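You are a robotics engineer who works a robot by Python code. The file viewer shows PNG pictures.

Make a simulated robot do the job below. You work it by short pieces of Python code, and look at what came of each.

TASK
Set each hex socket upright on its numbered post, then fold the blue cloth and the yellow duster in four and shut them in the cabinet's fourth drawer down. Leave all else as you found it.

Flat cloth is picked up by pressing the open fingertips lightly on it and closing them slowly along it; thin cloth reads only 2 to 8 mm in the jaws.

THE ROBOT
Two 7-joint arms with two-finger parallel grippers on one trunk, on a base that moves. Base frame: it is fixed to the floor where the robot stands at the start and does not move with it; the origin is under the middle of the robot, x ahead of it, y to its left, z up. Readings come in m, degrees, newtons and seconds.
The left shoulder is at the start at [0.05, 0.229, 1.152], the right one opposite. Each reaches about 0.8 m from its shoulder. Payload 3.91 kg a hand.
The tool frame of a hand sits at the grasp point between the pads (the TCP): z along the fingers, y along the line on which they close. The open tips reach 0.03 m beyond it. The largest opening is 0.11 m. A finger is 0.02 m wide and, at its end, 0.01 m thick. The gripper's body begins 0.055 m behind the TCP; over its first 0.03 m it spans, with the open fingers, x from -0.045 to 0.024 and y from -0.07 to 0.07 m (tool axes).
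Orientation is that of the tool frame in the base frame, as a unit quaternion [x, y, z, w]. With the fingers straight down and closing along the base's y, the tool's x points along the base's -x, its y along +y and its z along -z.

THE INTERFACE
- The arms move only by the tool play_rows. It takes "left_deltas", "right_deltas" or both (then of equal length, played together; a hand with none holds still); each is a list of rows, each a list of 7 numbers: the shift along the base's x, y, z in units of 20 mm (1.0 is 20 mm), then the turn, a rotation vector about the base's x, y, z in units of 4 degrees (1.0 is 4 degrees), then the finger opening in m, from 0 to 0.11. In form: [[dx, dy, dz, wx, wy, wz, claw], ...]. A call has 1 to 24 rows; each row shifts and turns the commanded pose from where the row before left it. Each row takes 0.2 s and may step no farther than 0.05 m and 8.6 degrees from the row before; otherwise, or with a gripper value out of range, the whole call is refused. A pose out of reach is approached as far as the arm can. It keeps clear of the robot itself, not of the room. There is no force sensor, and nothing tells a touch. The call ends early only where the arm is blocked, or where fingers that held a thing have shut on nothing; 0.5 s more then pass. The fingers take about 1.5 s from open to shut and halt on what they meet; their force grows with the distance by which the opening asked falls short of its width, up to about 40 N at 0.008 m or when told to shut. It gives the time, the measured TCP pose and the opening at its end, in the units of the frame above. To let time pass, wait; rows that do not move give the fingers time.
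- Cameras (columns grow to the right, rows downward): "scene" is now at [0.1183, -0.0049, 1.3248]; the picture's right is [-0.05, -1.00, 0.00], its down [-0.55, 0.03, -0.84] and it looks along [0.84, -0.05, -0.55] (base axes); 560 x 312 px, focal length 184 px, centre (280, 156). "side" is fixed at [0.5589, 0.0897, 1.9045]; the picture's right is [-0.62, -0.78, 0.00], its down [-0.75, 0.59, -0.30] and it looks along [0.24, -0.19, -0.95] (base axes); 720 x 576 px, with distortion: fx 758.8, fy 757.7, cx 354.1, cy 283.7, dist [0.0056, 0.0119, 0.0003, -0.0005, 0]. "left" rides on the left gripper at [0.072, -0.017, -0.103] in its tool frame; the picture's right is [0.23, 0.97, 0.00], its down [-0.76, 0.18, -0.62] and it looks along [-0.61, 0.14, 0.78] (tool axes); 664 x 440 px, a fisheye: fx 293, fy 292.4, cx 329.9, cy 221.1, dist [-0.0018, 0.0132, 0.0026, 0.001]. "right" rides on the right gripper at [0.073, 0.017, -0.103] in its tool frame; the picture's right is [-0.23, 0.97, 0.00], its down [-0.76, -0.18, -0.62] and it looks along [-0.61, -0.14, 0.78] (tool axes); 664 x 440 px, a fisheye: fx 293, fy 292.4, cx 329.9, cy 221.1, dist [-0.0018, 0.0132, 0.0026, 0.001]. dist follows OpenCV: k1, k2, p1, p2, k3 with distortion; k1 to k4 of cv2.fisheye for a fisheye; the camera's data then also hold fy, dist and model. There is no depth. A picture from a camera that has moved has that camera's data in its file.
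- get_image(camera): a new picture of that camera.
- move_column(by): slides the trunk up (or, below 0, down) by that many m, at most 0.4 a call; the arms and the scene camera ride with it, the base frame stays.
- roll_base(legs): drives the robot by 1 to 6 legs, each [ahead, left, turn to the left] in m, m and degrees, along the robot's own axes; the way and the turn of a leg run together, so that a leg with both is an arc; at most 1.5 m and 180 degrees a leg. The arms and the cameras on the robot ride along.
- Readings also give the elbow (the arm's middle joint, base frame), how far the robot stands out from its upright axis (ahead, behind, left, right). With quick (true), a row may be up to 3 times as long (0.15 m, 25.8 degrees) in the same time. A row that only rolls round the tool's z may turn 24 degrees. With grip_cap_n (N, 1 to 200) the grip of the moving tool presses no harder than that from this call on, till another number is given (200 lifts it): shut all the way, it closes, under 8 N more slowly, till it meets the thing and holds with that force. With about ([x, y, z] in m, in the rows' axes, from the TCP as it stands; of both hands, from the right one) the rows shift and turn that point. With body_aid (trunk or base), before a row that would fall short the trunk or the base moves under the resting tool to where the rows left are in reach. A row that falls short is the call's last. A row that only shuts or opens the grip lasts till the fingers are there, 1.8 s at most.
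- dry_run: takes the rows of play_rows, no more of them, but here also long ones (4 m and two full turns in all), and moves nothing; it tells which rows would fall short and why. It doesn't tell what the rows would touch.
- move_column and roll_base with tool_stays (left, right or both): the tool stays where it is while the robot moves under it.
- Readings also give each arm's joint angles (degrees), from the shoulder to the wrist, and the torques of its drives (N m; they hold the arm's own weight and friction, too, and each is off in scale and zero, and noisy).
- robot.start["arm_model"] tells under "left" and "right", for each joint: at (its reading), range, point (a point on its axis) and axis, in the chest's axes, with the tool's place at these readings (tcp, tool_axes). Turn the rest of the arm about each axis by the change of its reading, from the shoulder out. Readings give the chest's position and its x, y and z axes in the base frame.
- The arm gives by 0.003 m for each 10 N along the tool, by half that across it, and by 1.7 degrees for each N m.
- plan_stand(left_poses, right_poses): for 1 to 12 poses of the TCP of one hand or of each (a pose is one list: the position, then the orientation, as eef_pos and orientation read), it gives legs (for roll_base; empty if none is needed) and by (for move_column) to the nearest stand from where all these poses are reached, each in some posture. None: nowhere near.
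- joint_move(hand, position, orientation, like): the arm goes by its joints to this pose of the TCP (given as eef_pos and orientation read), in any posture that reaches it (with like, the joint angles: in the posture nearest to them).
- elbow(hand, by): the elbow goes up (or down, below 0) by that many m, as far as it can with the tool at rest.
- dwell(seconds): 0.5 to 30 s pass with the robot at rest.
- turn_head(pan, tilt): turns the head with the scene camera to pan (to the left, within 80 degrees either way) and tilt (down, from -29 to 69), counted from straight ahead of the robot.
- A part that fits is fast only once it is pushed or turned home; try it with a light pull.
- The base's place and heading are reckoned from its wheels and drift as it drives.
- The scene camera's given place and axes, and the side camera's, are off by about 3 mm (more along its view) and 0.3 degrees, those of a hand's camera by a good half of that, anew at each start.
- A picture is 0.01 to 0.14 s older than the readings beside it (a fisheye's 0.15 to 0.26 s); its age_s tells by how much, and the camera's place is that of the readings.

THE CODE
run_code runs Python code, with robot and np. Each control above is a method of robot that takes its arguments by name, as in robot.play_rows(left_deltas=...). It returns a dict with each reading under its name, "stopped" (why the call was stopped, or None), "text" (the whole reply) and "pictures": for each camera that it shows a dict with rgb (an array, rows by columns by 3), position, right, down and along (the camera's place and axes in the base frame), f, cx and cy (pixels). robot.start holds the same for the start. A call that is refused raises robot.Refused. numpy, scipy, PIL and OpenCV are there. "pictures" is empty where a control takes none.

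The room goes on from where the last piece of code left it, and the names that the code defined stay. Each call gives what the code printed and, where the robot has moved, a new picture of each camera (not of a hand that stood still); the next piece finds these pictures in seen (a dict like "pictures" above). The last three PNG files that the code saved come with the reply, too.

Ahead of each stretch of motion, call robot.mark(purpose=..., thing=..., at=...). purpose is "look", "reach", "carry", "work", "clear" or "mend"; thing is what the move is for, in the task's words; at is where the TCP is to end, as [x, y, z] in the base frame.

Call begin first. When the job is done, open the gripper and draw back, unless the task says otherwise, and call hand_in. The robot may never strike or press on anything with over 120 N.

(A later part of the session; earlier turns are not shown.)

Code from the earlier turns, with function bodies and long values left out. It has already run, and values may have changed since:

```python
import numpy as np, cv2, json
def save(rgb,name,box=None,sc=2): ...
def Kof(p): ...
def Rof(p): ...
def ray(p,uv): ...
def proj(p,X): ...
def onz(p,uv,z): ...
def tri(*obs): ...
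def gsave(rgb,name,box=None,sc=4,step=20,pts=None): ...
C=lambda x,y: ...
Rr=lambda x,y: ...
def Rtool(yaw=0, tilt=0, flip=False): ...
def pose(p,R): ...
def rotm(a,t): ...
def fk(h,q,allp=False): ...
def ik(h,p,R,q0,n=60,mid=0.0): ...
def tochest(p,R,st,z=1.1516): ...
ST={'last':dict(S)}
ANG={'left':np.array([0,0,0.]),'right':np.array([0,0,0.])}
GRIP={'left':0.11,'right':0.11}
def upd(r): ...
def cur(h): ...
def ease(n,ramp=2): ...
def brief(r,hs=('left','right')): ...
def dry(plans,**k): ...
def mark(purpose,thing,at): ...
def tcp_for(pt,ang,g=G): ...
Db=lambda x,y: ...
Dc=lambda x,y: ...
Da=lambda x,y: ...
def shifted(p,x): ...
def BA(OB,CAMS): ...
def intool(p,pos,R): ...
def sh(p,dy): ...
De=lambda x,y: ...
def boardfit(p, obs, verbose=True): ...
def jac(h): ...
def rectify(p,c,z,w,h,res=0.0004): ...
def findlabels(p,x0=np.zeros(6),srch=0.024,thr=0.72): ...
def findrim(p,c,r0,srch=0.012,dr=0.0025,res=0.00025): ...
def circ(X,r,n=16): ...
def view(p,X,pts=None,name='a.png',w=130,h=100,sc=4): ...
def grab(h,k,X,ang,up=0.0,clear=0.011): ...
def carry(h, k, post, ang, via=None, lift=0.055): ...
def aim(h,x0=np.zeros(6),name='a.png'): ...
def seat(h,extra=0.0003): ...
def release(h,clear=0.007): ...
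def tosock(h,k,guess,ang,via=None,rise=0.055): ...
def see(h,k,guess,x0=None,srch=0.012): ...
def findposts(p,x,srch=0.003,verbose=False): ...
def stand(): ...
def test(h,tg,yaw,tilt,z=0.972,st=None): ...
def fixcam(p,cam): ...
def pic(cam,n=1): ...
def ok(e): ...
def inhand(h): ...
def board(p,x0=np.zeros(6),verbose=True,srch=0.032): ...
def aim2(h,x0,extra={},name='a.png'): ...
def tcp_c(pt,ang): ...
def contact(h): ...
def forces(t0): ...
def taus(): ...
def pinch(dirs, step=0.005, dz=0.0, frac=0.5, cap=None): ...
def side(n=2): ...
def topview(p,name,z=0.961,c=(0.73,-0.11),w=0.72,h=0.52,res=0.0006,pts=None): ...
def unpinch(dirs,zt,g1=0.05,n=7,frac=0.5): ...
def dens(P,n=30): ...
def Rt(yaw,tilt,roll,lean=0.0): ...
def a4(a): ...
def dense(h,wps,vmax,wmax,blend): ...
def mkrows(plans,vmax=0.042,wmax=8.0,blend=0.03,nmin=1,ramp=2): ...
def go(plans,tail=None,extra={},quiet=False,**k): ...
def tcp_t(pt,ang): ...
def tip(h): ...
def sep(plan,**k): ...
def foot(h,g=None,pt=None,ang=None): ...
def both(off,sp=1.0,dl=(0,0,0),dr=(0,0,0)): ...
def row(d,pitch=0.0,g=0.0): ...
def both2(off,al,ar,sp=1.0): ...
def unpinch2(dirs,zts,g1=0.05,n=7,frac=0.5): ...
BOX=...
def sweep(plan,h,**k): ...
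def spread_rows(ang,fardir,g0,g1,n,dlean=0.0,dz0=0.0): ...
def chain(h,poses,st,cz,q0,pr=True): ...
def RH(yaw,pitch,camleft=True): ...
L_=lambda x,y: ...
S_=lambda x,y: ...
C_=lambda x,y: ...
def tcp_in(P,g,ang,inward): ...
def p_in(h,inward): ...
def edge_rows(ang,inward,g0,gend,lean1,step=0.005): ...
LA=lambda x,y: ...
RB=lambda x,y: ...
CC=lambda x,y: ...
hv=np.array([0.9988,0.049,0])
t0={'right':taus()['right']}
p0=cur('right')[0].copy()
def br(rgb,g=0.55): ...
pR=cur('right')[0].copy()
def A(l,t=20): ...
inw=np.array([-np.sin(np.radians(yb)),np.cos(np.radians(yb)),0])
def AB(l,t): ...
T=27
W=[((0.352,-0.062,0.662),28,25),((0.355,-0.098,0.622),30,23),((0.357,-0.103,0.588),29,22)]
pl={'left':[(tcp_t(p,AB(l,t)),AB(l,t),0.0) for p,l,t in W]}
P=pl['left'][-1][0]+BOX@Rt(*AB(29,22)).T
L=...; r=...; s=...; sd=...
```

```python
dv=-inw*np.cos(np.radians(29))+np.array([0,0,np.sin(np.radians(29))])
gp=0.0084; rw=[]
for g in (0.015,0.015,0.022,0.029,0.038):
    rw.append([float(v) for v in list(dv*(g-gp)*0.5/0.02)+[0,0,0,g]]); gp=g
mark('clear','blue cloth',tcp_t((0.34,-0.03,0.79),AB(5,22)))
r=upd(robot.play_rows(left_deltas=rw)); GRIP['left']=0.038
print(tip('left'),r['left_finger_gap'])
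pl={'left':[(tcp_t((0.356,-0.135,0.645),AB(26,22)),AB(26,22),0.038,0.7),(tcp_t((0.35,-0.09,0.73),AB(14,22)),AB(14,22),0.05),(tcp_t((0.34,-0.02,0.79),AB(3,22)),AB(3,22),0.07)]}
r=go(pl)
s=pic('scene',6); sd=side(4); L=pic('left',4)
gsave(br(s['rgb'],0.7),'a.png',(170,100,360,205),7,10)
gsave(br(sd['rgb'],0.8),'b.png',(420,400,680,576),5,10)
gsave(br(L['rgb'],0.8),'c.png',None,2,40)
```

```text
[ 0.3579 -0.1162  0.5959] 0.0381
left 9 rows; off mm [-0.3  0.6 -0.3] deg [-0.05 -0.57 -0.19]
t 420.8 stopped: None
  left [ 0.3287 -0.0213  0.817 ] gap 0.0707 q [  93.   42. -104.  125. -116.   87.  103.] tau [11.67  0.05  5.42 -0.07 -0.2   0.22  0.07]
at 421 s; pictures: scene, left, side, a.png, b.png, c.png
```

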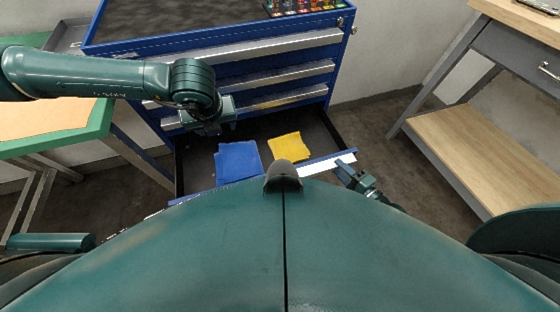

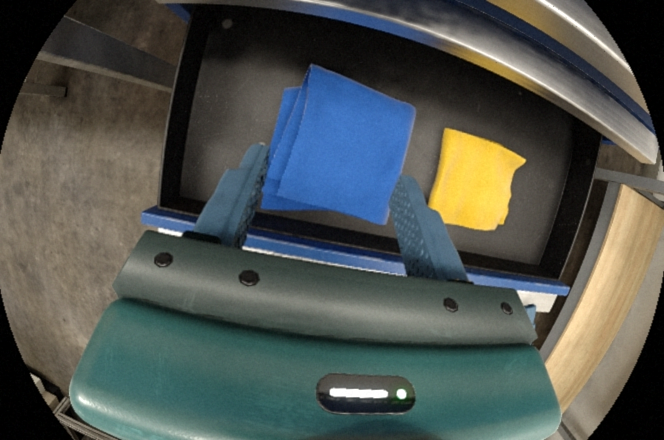

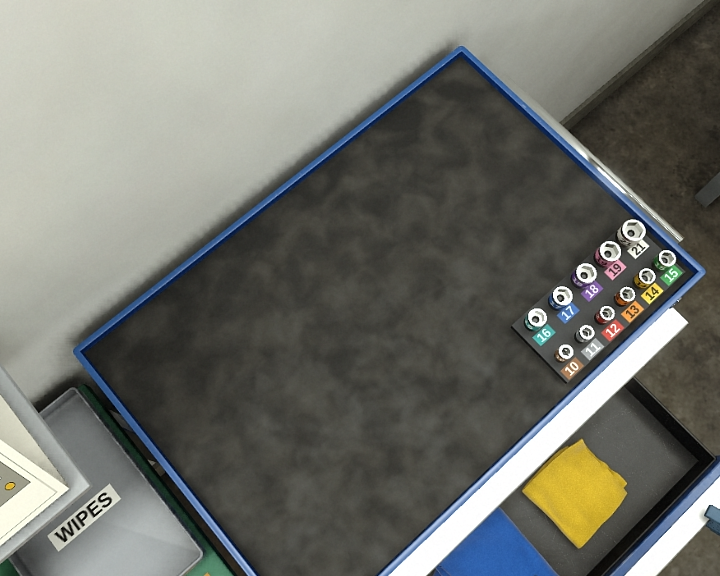

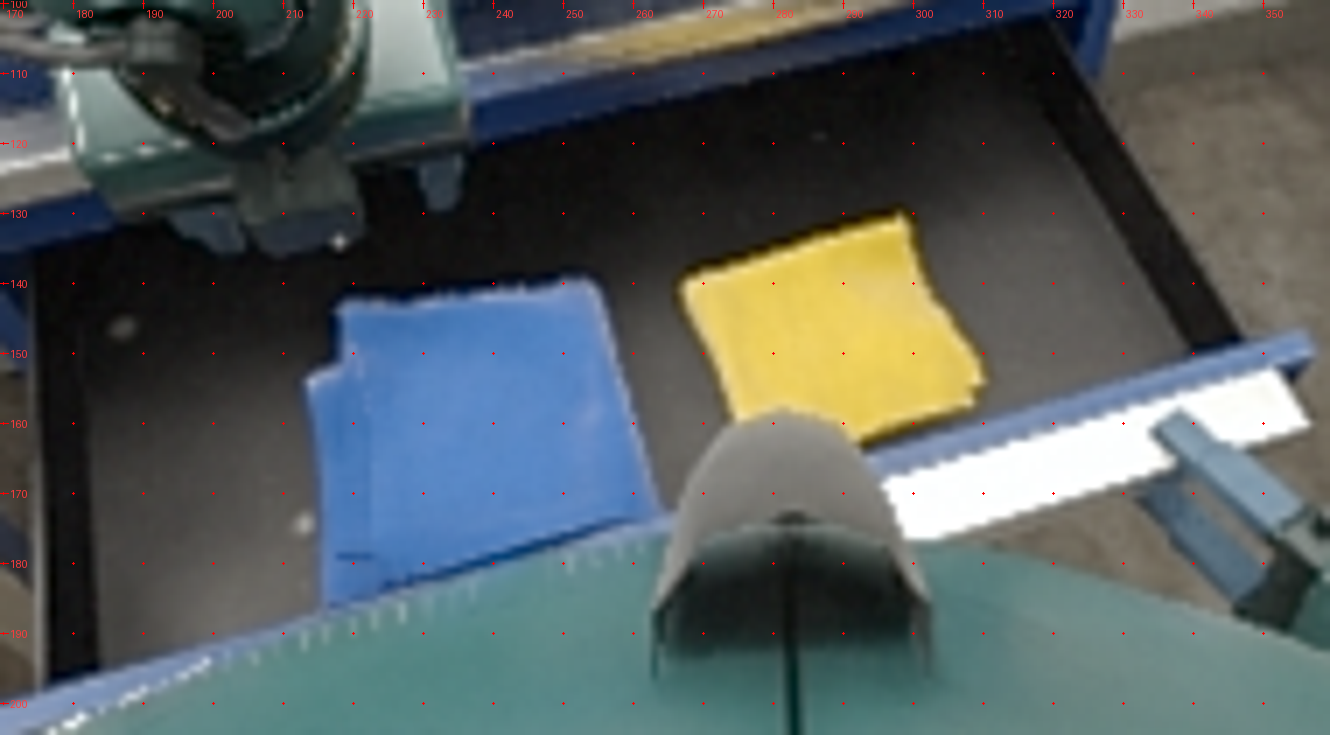

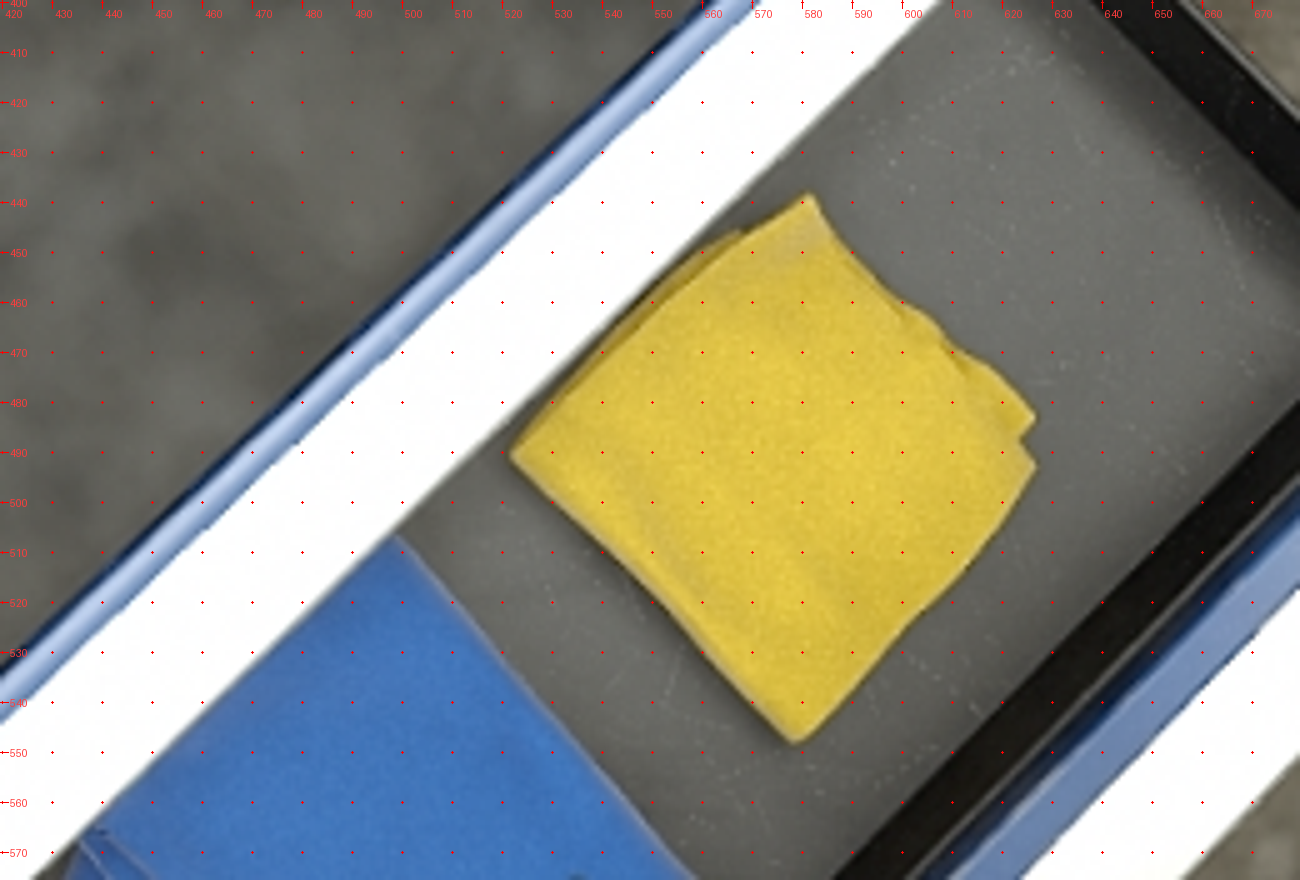

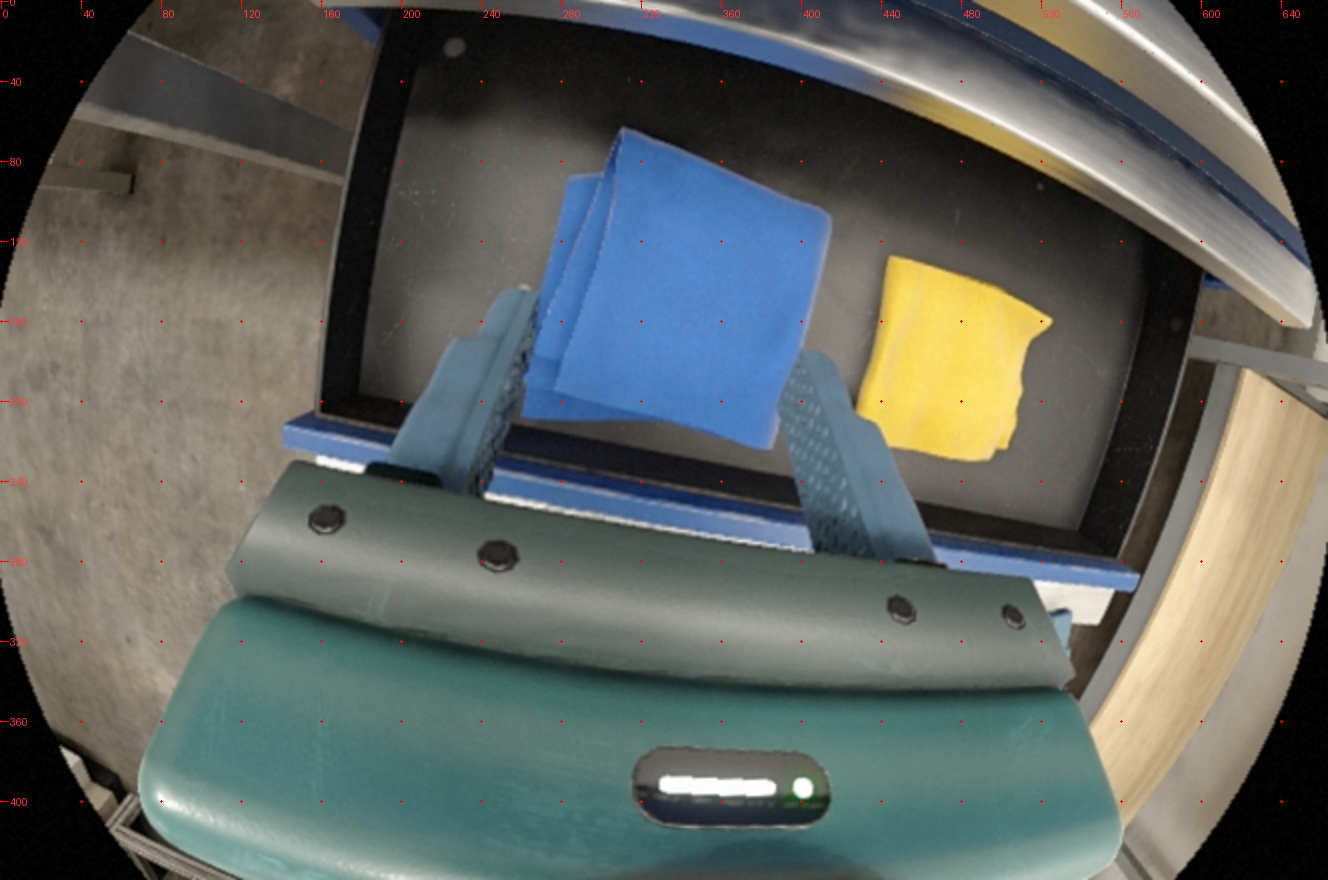

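```python
L=pic('left',10); s=pic('scene',8); sd=side(6)
topview(L,'a.png',0.585,(0.355,-0.125),0.42,0.26,0.0003)
gsave(br(L['rgb'],0.8),'b.png',(250,50,430,235),6,10)
print('top far-left',tri((L,(311.5,64)),(s,(218,142.5))))
print('lower far-left',tri((L,(284,88)),(s,(213.3,153.5))))
print('far spine',tri((L,(413,106)),(s,(254,139.5))))
print('duster far R',tri((L,(525,160)),(sd,(581,438.5)),(s,(298.5,130))))
```

```text
top far-left (array([0.4377, 0.021 , 0.6162]), array([0.0008, 0.0008]))
lower far-left (array([0.4064, 0.0466, 0.5973]), array([0.0006, 0.0006]))
far spine (array([ 0.4291, -0.1106,  0.5954]), array([0.0041, 0.0041]))
duster far R (array([ 0.4205, -0.2937,  0.6017]), array([0.0061, 0.0012, 0.005 ]))
at 421 s; pictures: a.png, b.png
```

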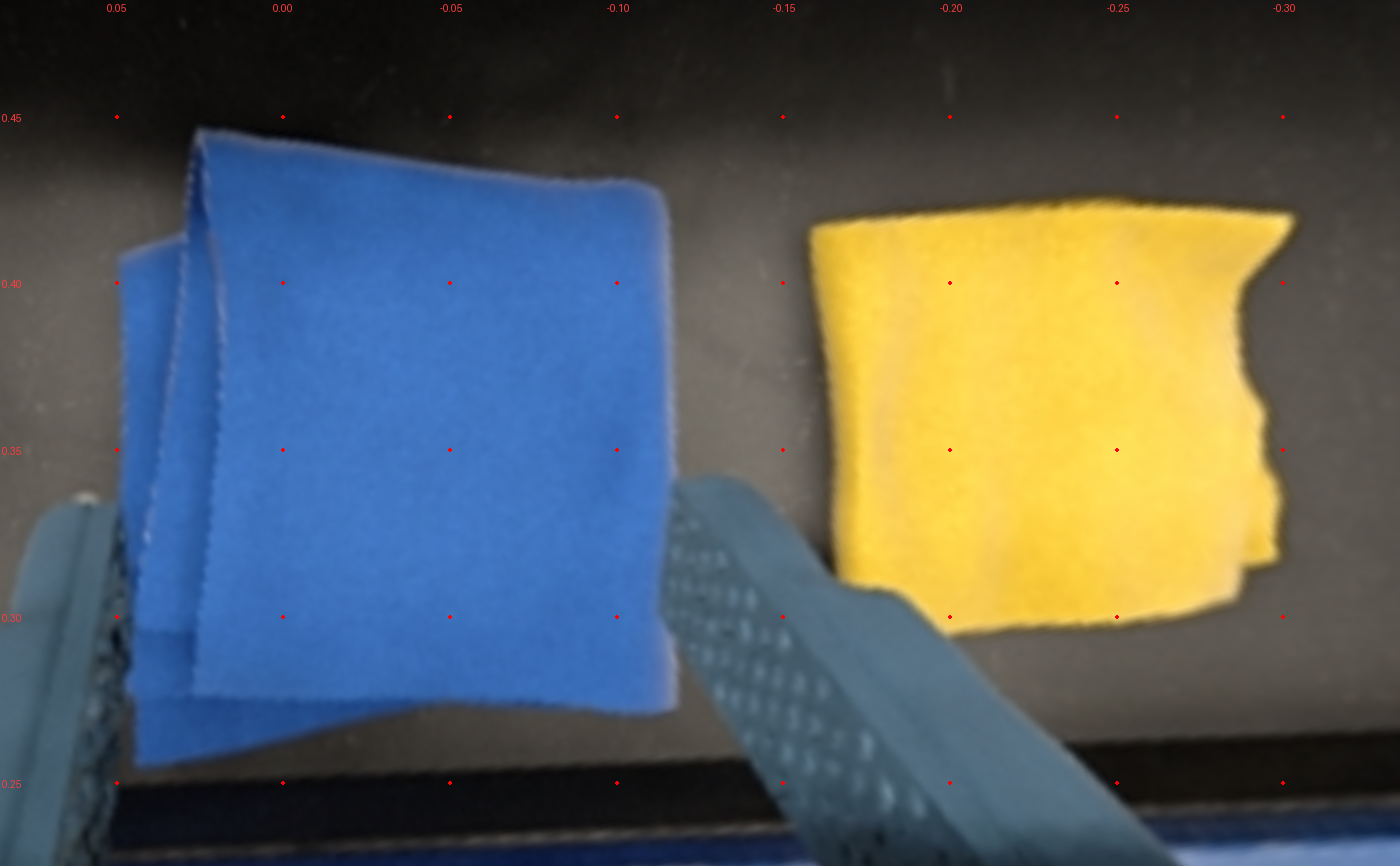

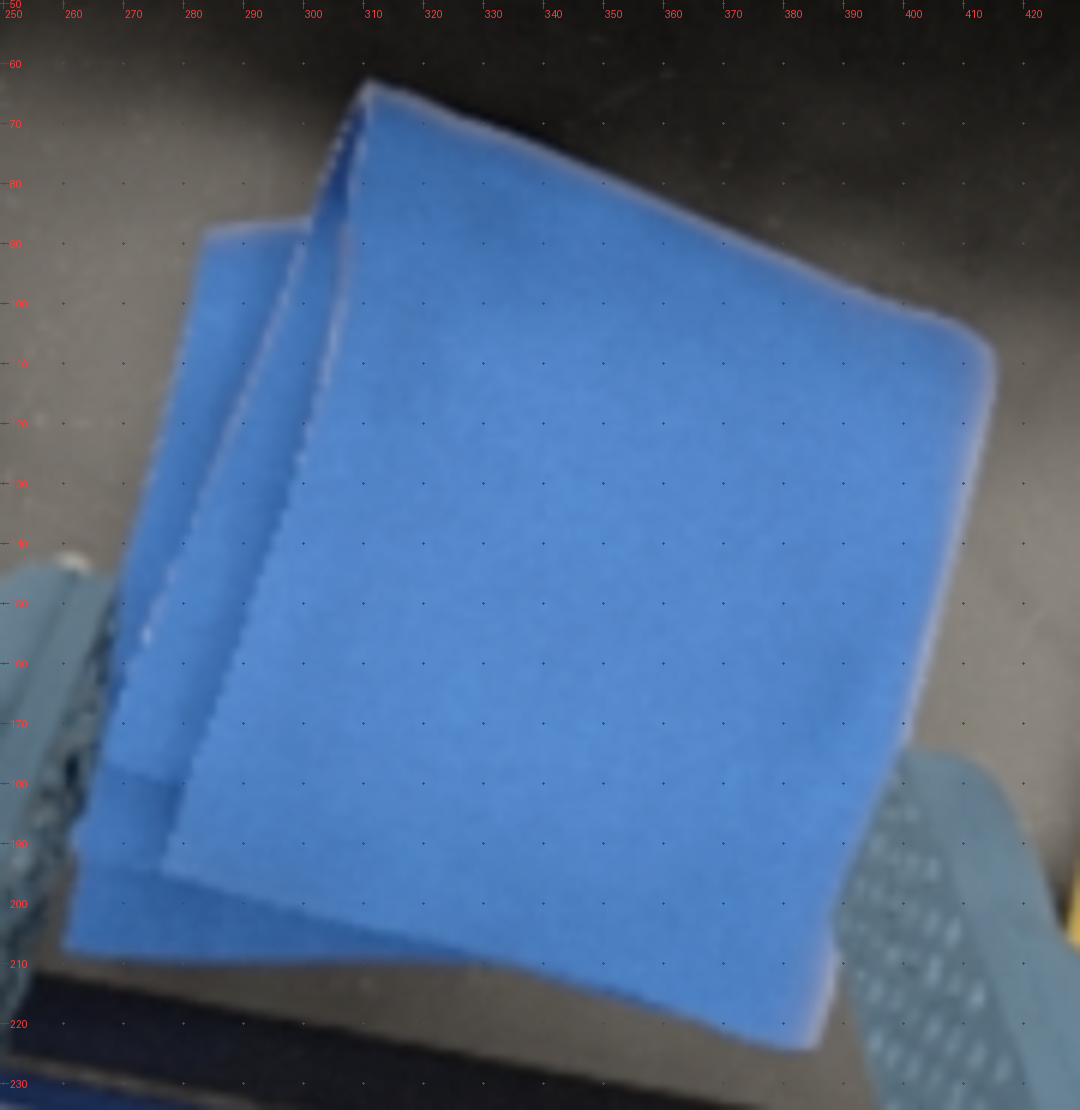

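```python
aL=(0,14,-180,0); tL=np.array([0.275,0.05,0.80])
pc=cur('right')[0]; print(pc,pR,p0,ST['last']['right_finger_gap'])
rowsL,finL=mkrows({'left':[(tcp_t(tL,aL),aL,0.08)]},nmin=12,ramp=3)
# right: settle to the pull's height while closing, then push along the line back to the shut pose
d0=np.array([0,0,pR[2]-pc[2]]); 
grip=[[float(v) for v in list(d0/0.02)+[0,0,0,0.03]],[0,0,0,0,0,0,0.0],[0,0,0,0,0,0,0.0]]
v=(p0-hv*0.012)-pR
w=np.array([0.25,0.5,0.8]+[1]*8+[0.85,0.65,0.45,0.3]); w=w/w.sum()
push=[[float(a) for a in list(v*k/0.02)+[0,0,0,0.0]] for k in w]+[[float(a) for a in list(hv*0.004/0.02)+[0,0,0,0.0]] for k in range(3)]
rl=rowsL['left']+[[0,0,0,0,0,0,0.08]]*(len(push)-len(rowsL['left']))
print(len(push),len(rl),robot.dry_run(left_deltas=rl,right_deltas=push)['text'])
```

```text
[ 0.1949 -0.3642  0.6434] [ 0.1944 -0.365   0.6414] [ 0.4578 -0.3546  0.6397] 0.0399
18 18 every row is in reach
at 421 s; pictures: scene, side
```

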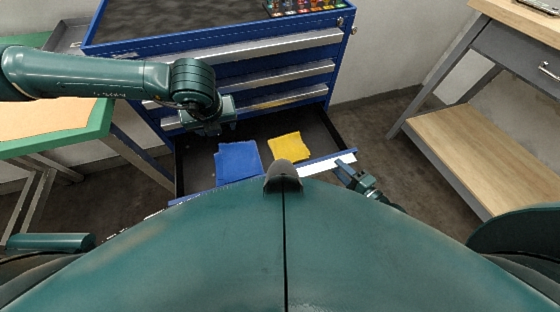

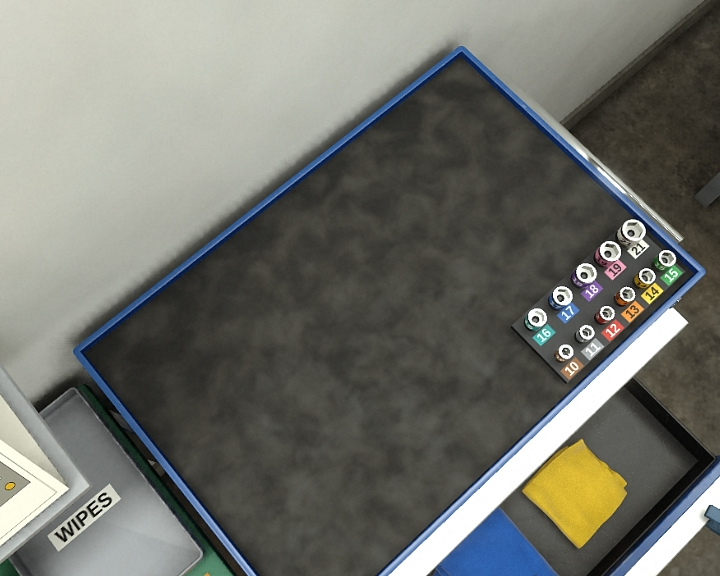

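```python
mark('work','fourth drawer',p0)
r=upd(robot.play_rows(right_deltas=grip,grip_cap_n=35)); GRIP['right']=0.0; print(r['right_finger_gap'],cur('right')[0]-pR)
if 0.02<r['right_finger_gap']<0.031:
    tr={'right':taus()['right']}
    r=upd(robot.play_rows(left_deltas=rl,right_deltas=push)); ANG['left']=np.array(aL,float); GRIP['left']=0.08
    brief(r); print('from shut pose mm',(cur('right')[0]-p0)*1000); forces(t0)
    if r['stopped']: print(r['text'])
    s=pic('scene',4); Rp=pic('right',3); L=pic('left',3)
    gsave(br(s['rgb'],0.8),'a.png',(130,60,380,215),6,10)
    gsave(br(Rp['rgb'],0.6),'b.png',None,2,40)
    gsave(br(L['rgb'],0.7),'c.png',None,2,40)
```

```text
0.0259 [0.0006 0.0006 0.0001]
t 426.0 stopped: None
  left [0.2678 0.0496 0.8285] gap 0.0788 q [  95.   62. -102.  140. -108.   84.   96.] tau [ 7.78  0.5   4.47 -0.46 -0.18 -0.08 -0.03]
  right [ 0.4574 -0.354   0.6391] gap 0.0255 q [  38.   24.  -67.   53. -140.  -22.  -77.] tau [16.09  1.31  5.27  4.04  0.09 -1.54 -0.01]
from shut pose mm [-0.4  0.6 -0.6]
right force ~ [-4.4  0.5  2.9] contact pt [ 0.4882 -0.3543  0.6353]
at 426 s; pictures: scene, right, left, side, a.png, b.png, c.png
```

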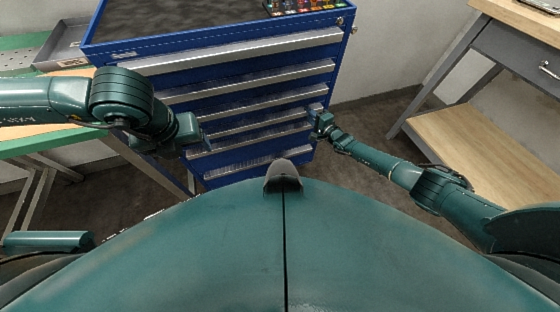

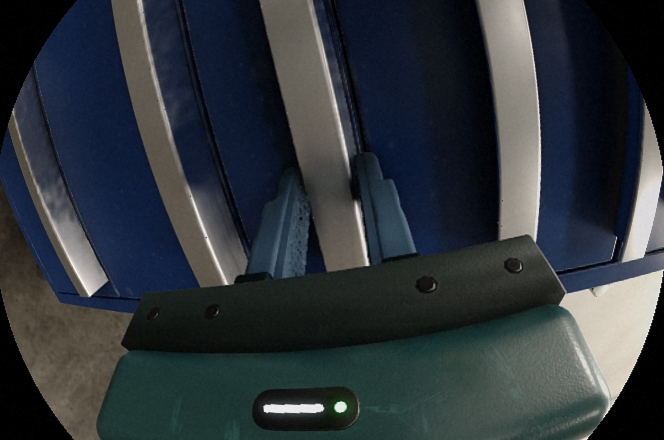

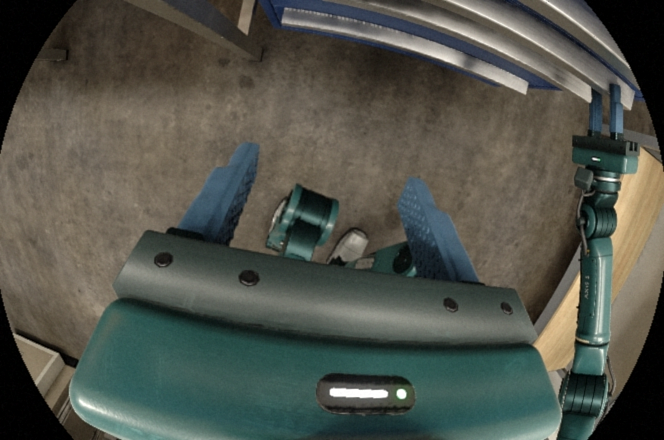

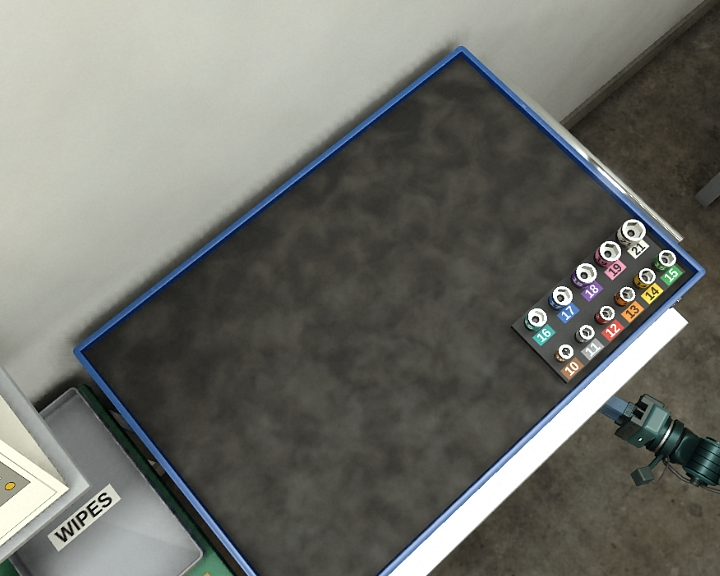

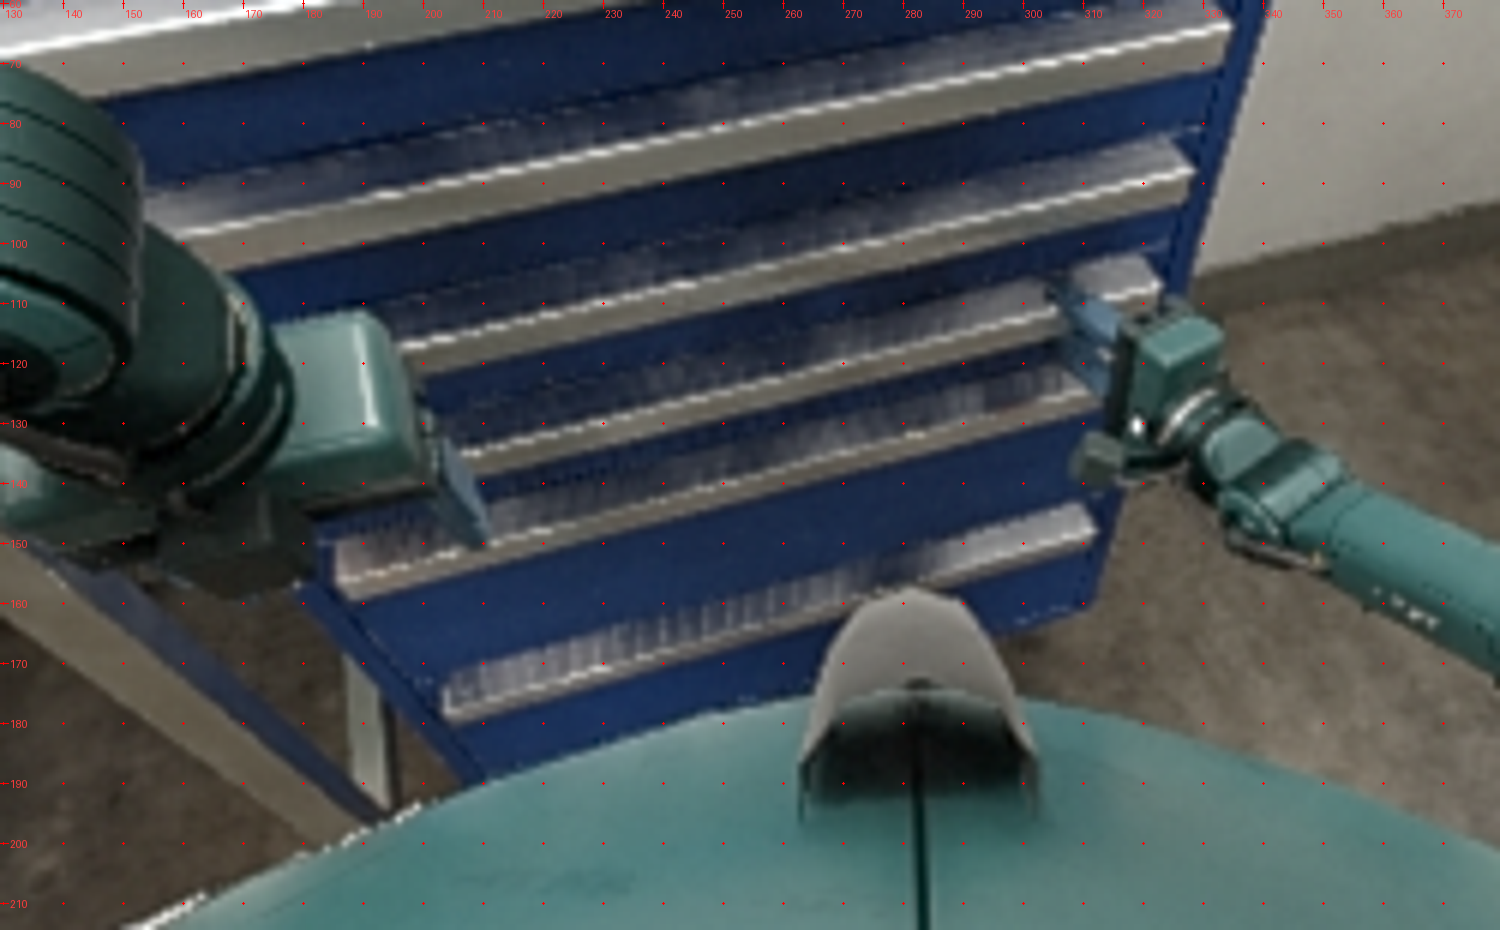

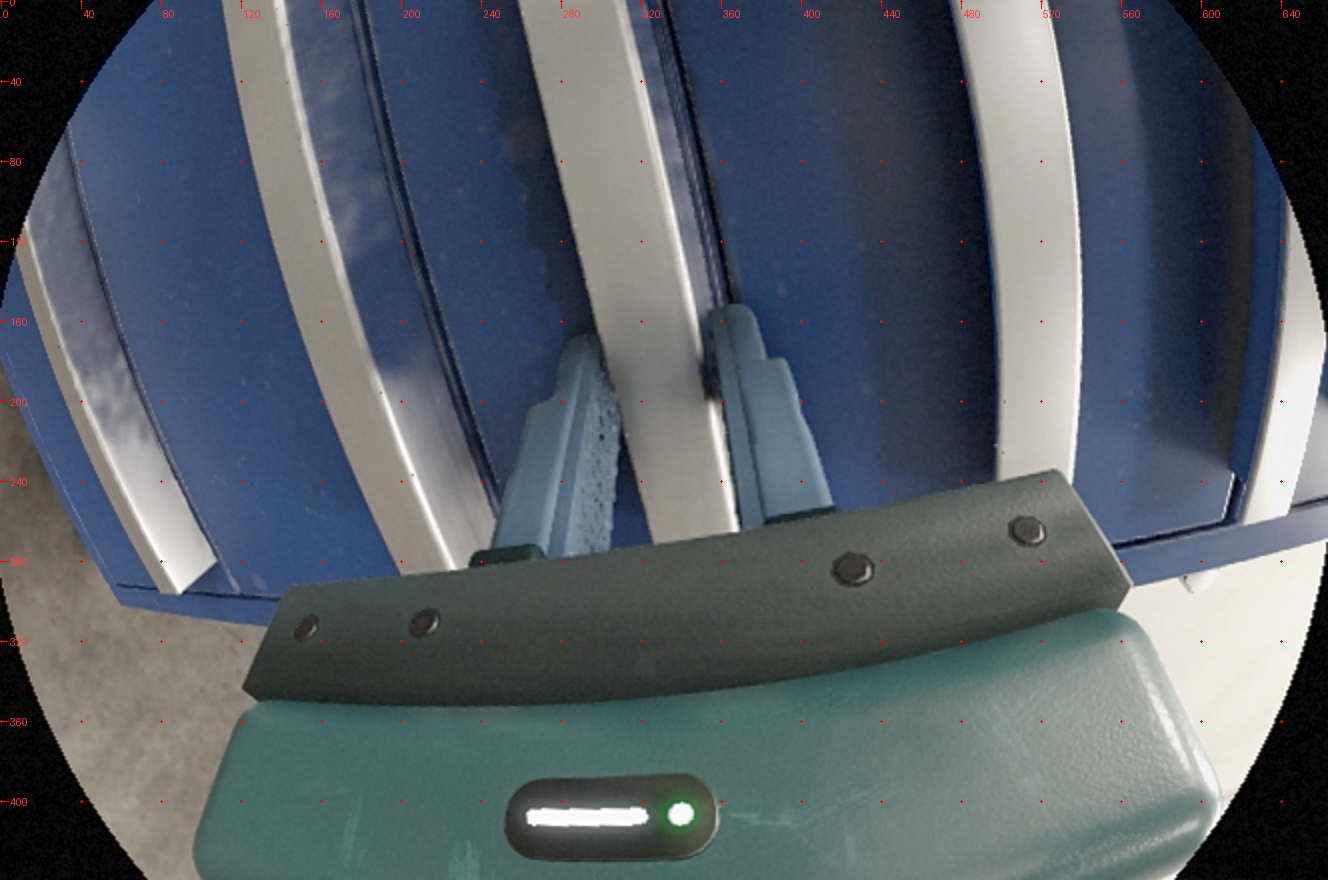

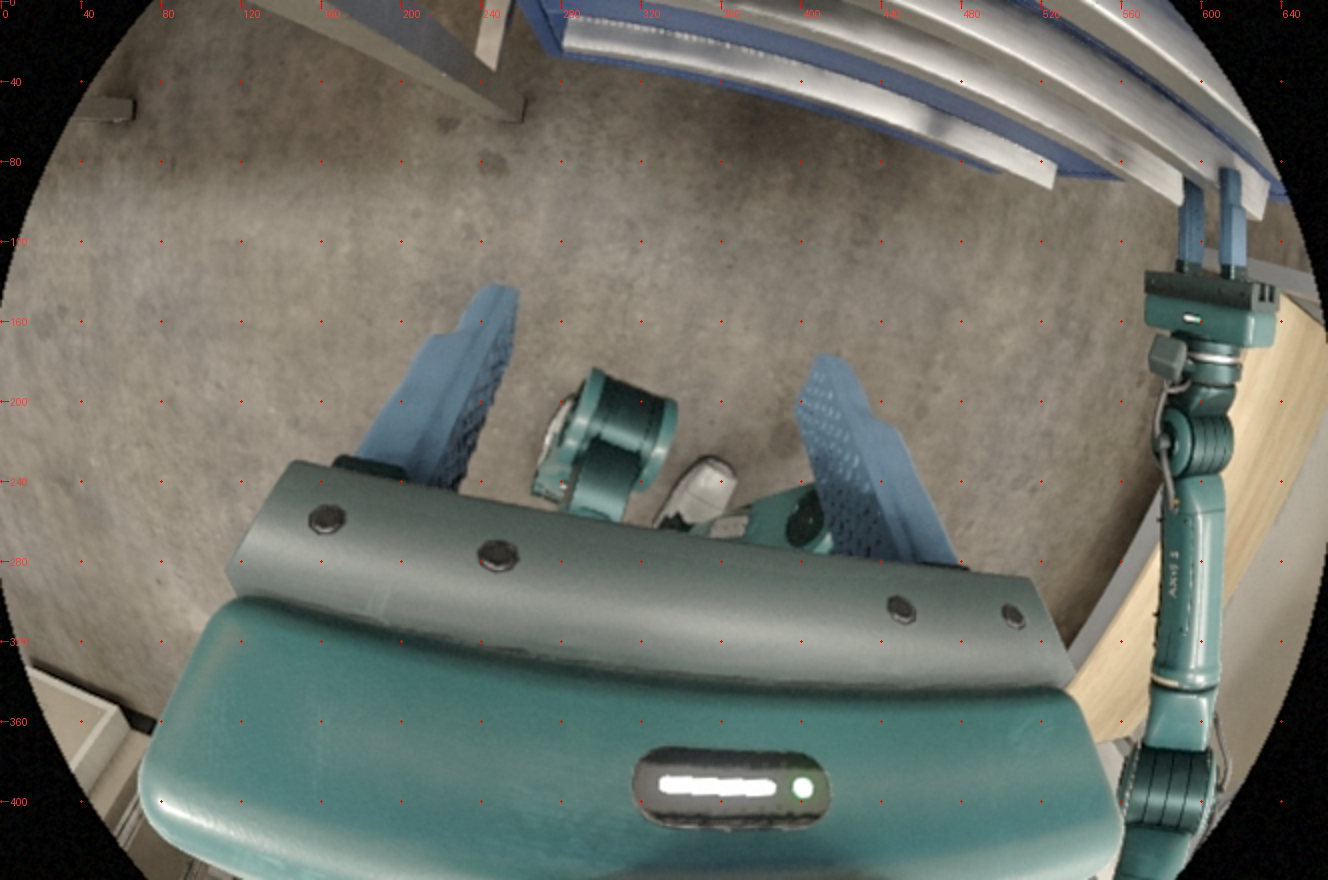

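```python
pa=cur('right')[0].copy()
r=upd(robot.play_rows(right_deltas=[[float(a) for a in list(hv*0.003/0.02)+[0,0,0,0.0]]]))
adv=(cur('right')[0]-pa)@hv; print('advance mm',adv*1000,'from shut',(cur('right')[0]-p0)*1000); forces(t0)
if adv<0.0022:
    pe=p0-hv*0.16+[0,0,0.03]
    mark('clear','fourth drawer',pe)
    rows=[[float(a) for a in list(-hv*0.002/0.02)+[0,0,0,0.036]],[0,0,0,0,0,0,0.046]]
    for d,dz,g in ((0.005,0,0.05),(0.012,0,0.05),(0.022,0.002,0.055),(0.03,0.006,0.065),(0.032,0.008,0.075),(0.03,0.007,0.08),(0.02,0.005,0.08),(0.01,0.002,0.08)):
        rows.append([float(a) for a in list((-hv*d+[0,0,dz])/0.02)+[0,0,0,g]])
    dr=robot.dry_run(right_deltas=rows)['text']; print(dr)
    if 'every row' in dr:
        r=upd(robot.play_rows(right_deltas=rows)); GRIP['right']=0.08; brief(r)
s=pic('scene',6); Rp=pic('right',3); sd=side(6)
gsave(s['rgb'],'a.png',None,3,0)
gsave(br(Rp['rgb'],0.6),'b.png',None,2,0)
gsave(sd['rgb'],'c.png',(500,200,720,400),6,0)
```

```text
advance mm 0.49940000000000045 from shut [ 0.1  0.6 -0.6]
right force ~ [-9.2 -1.3  3.9] contact pt [ 0.4887 -0.3543  0.6353]
every row is in reach
t 429.7 stopped: None
  left [0.2677 0.0499 0.8285] gap 0.0788 q [  95.   62. -102.  140. -108.   84.   96.] tau [ 8.08  0.02  4.55 -0.19 -0.17  0.02  0.01]
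  right [ 0.2982 -0.362   0.6688] gap 0.0794 q [   4.   42.  -41.   96. -134.  -10.  -98.] tau [ 7.25  4.41  4.02  4.19 -0.11 -1.08 -0.03]
at 430 s; pictures: scene, right, side, a.png, b.png, c.png
```

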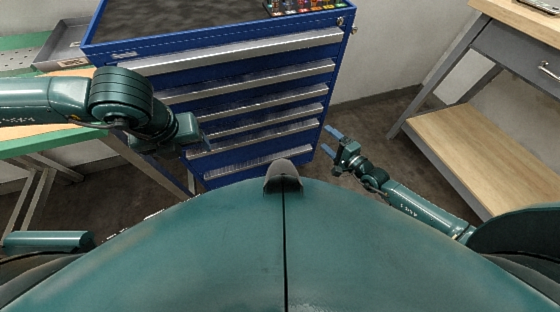

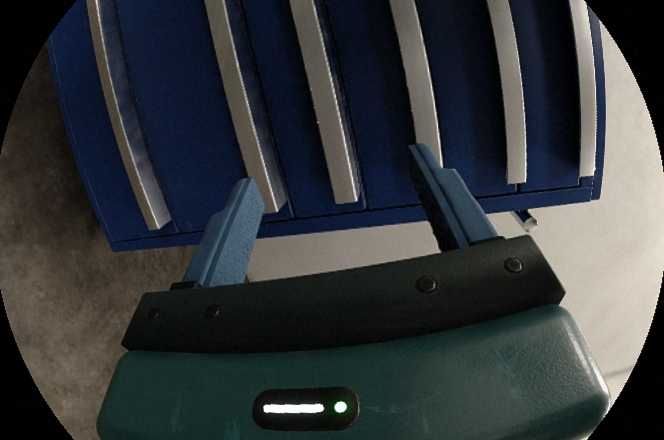

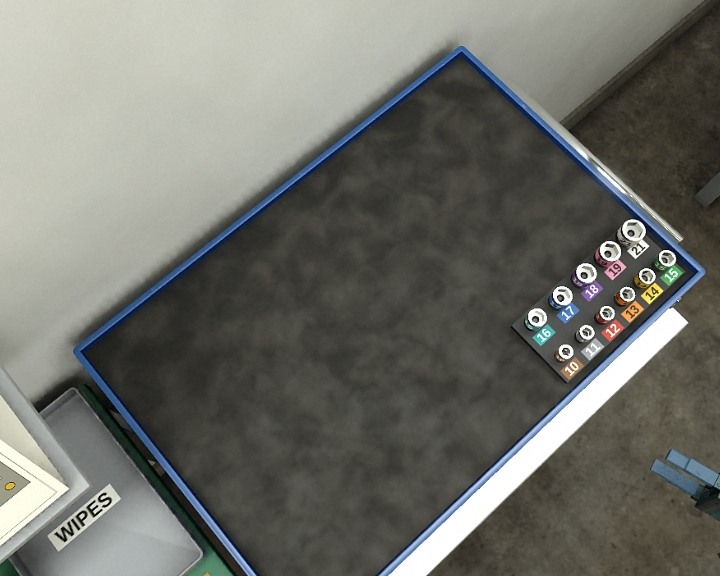

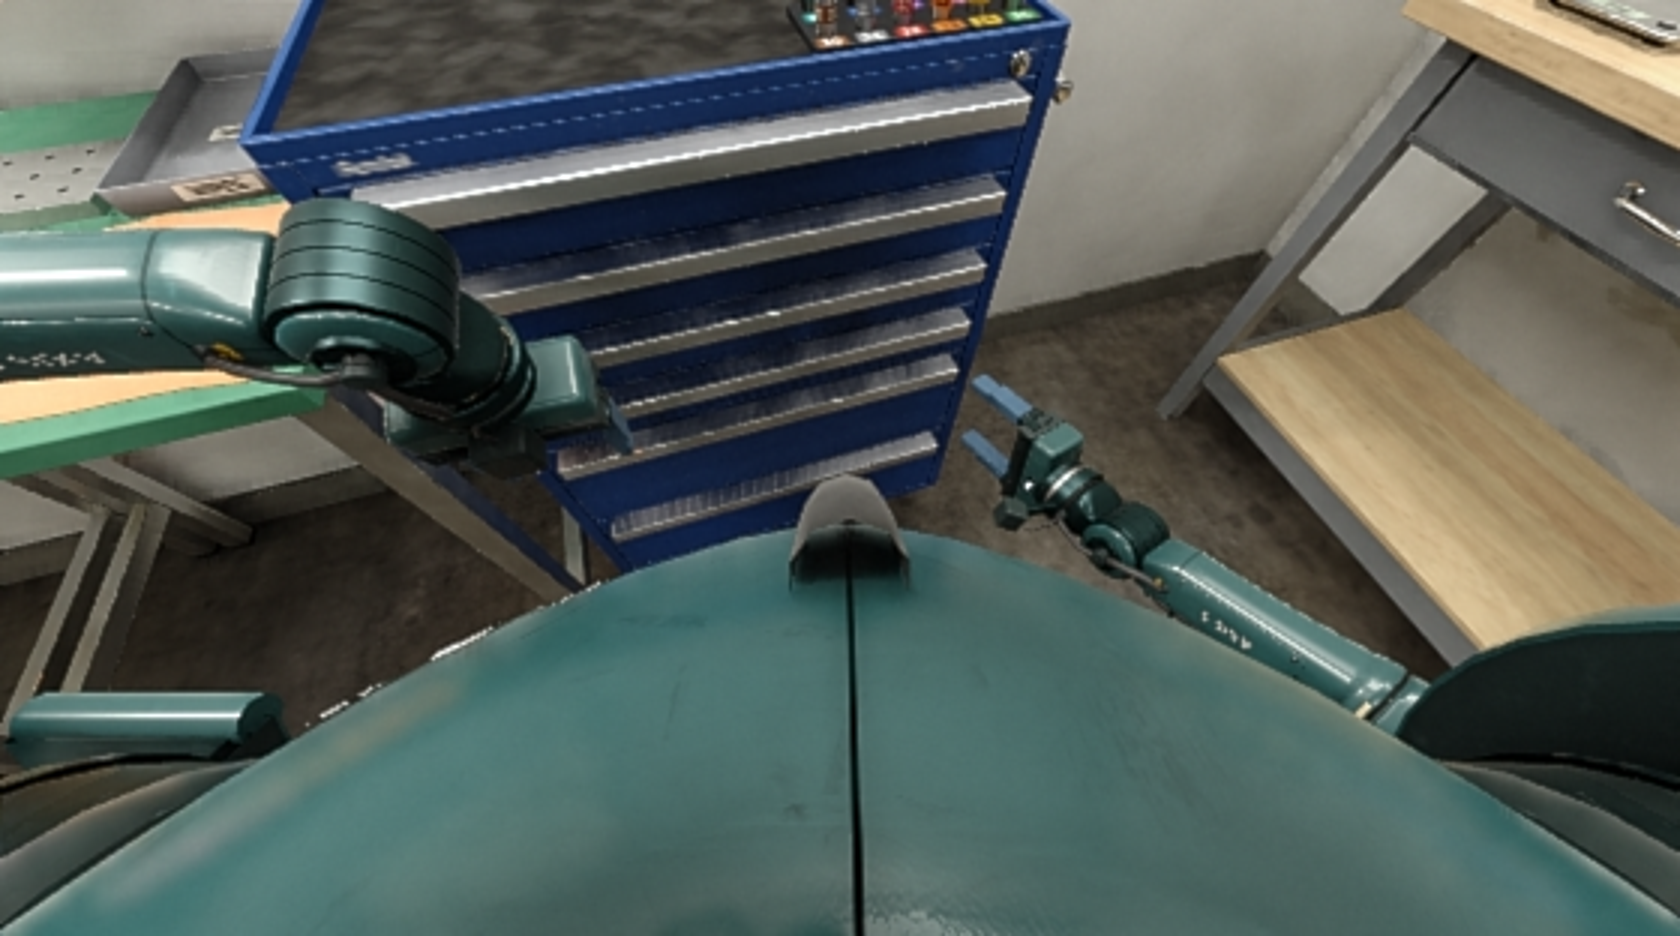

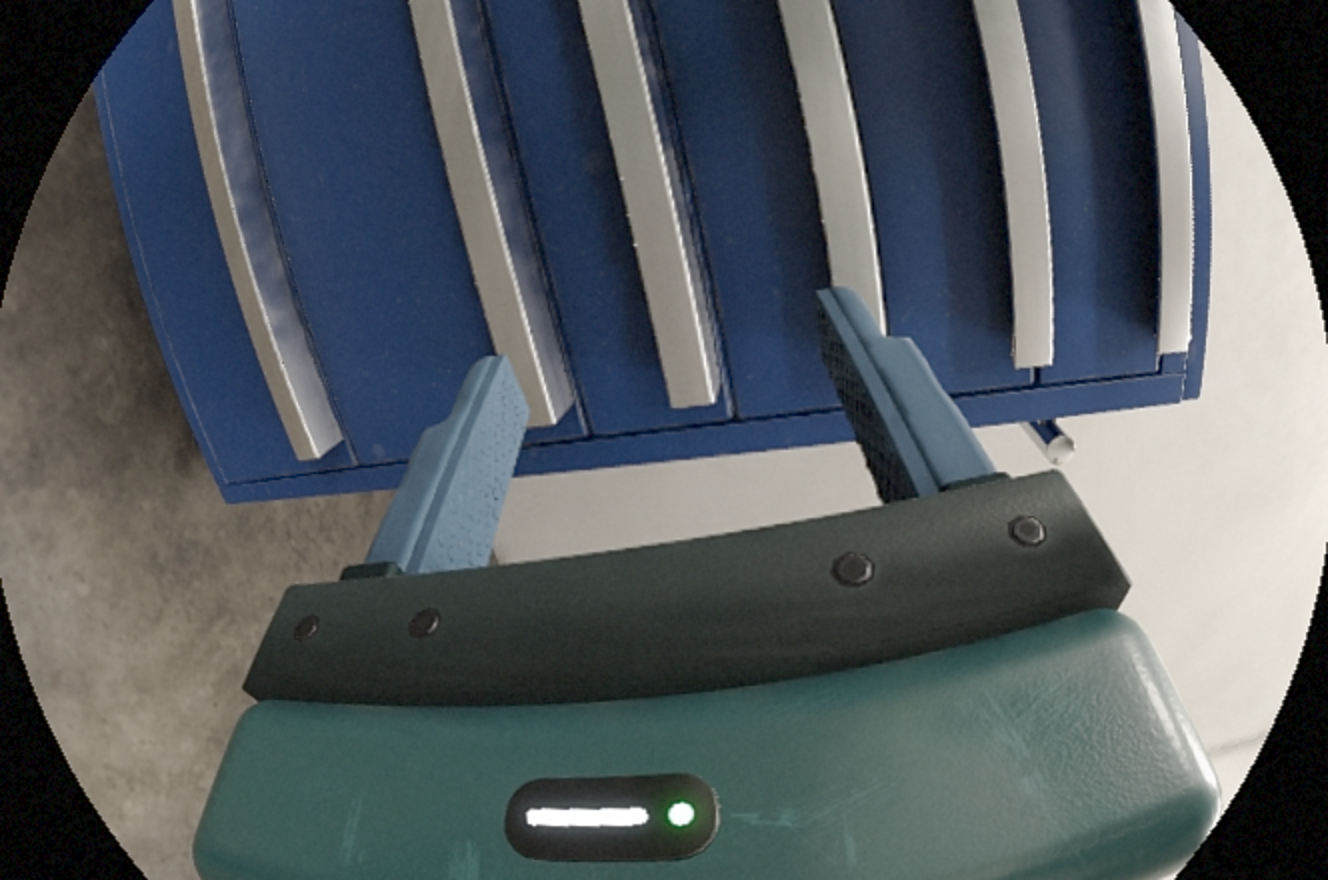

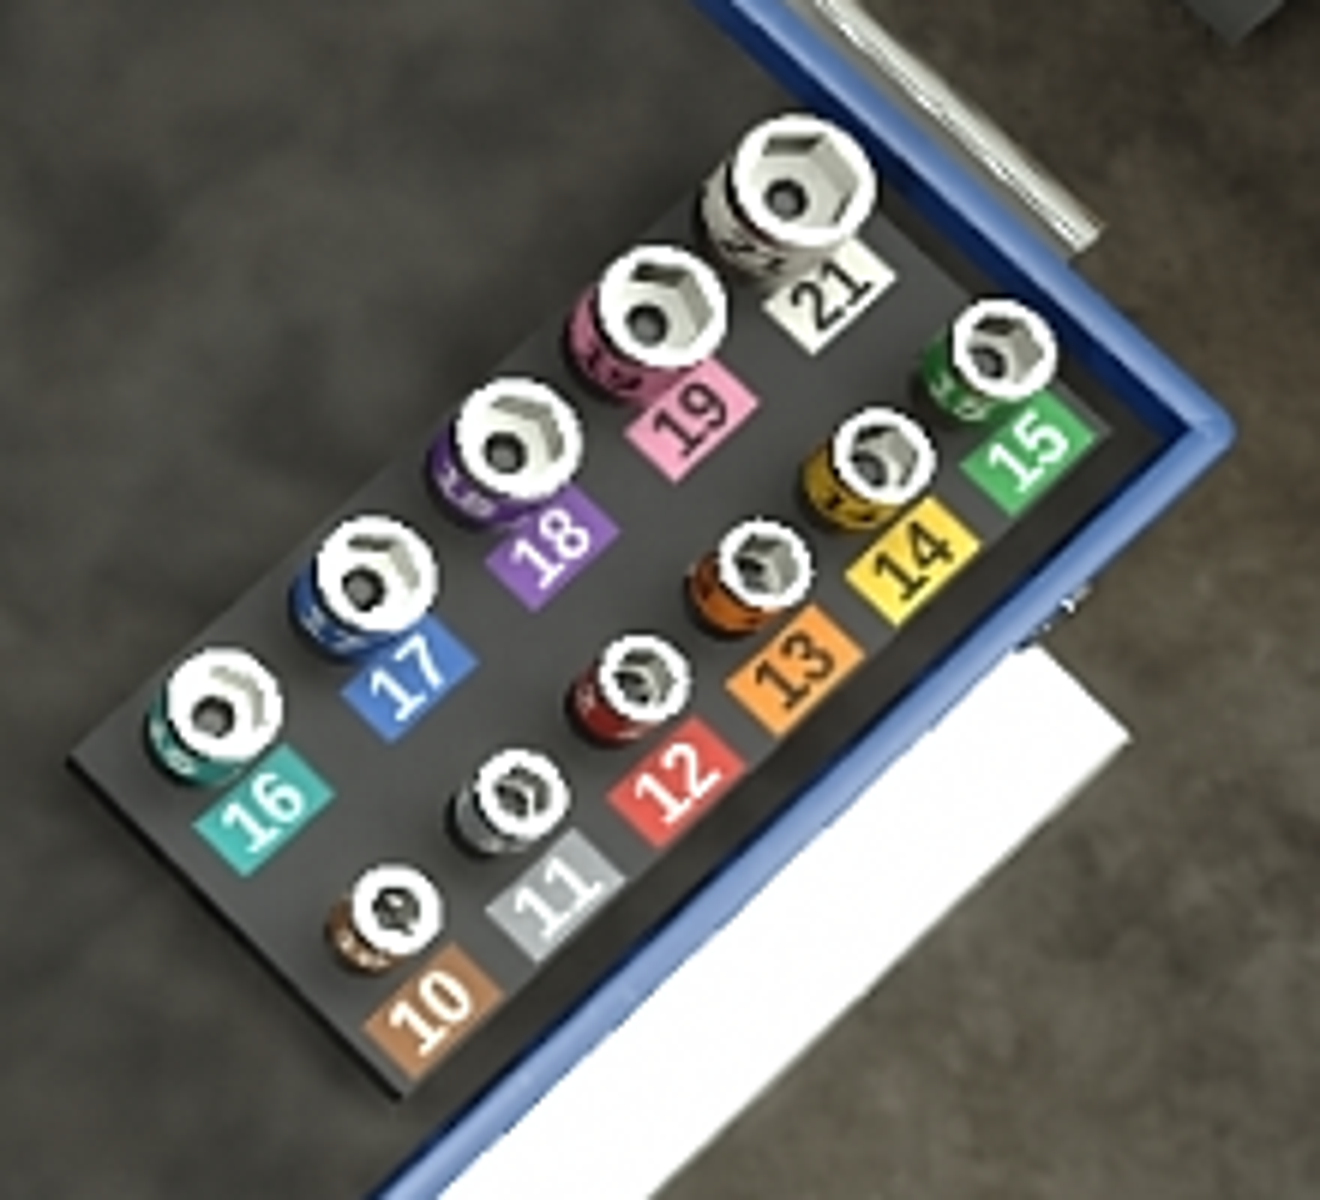

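Request:
hand_in()

```text
Handed in.
```

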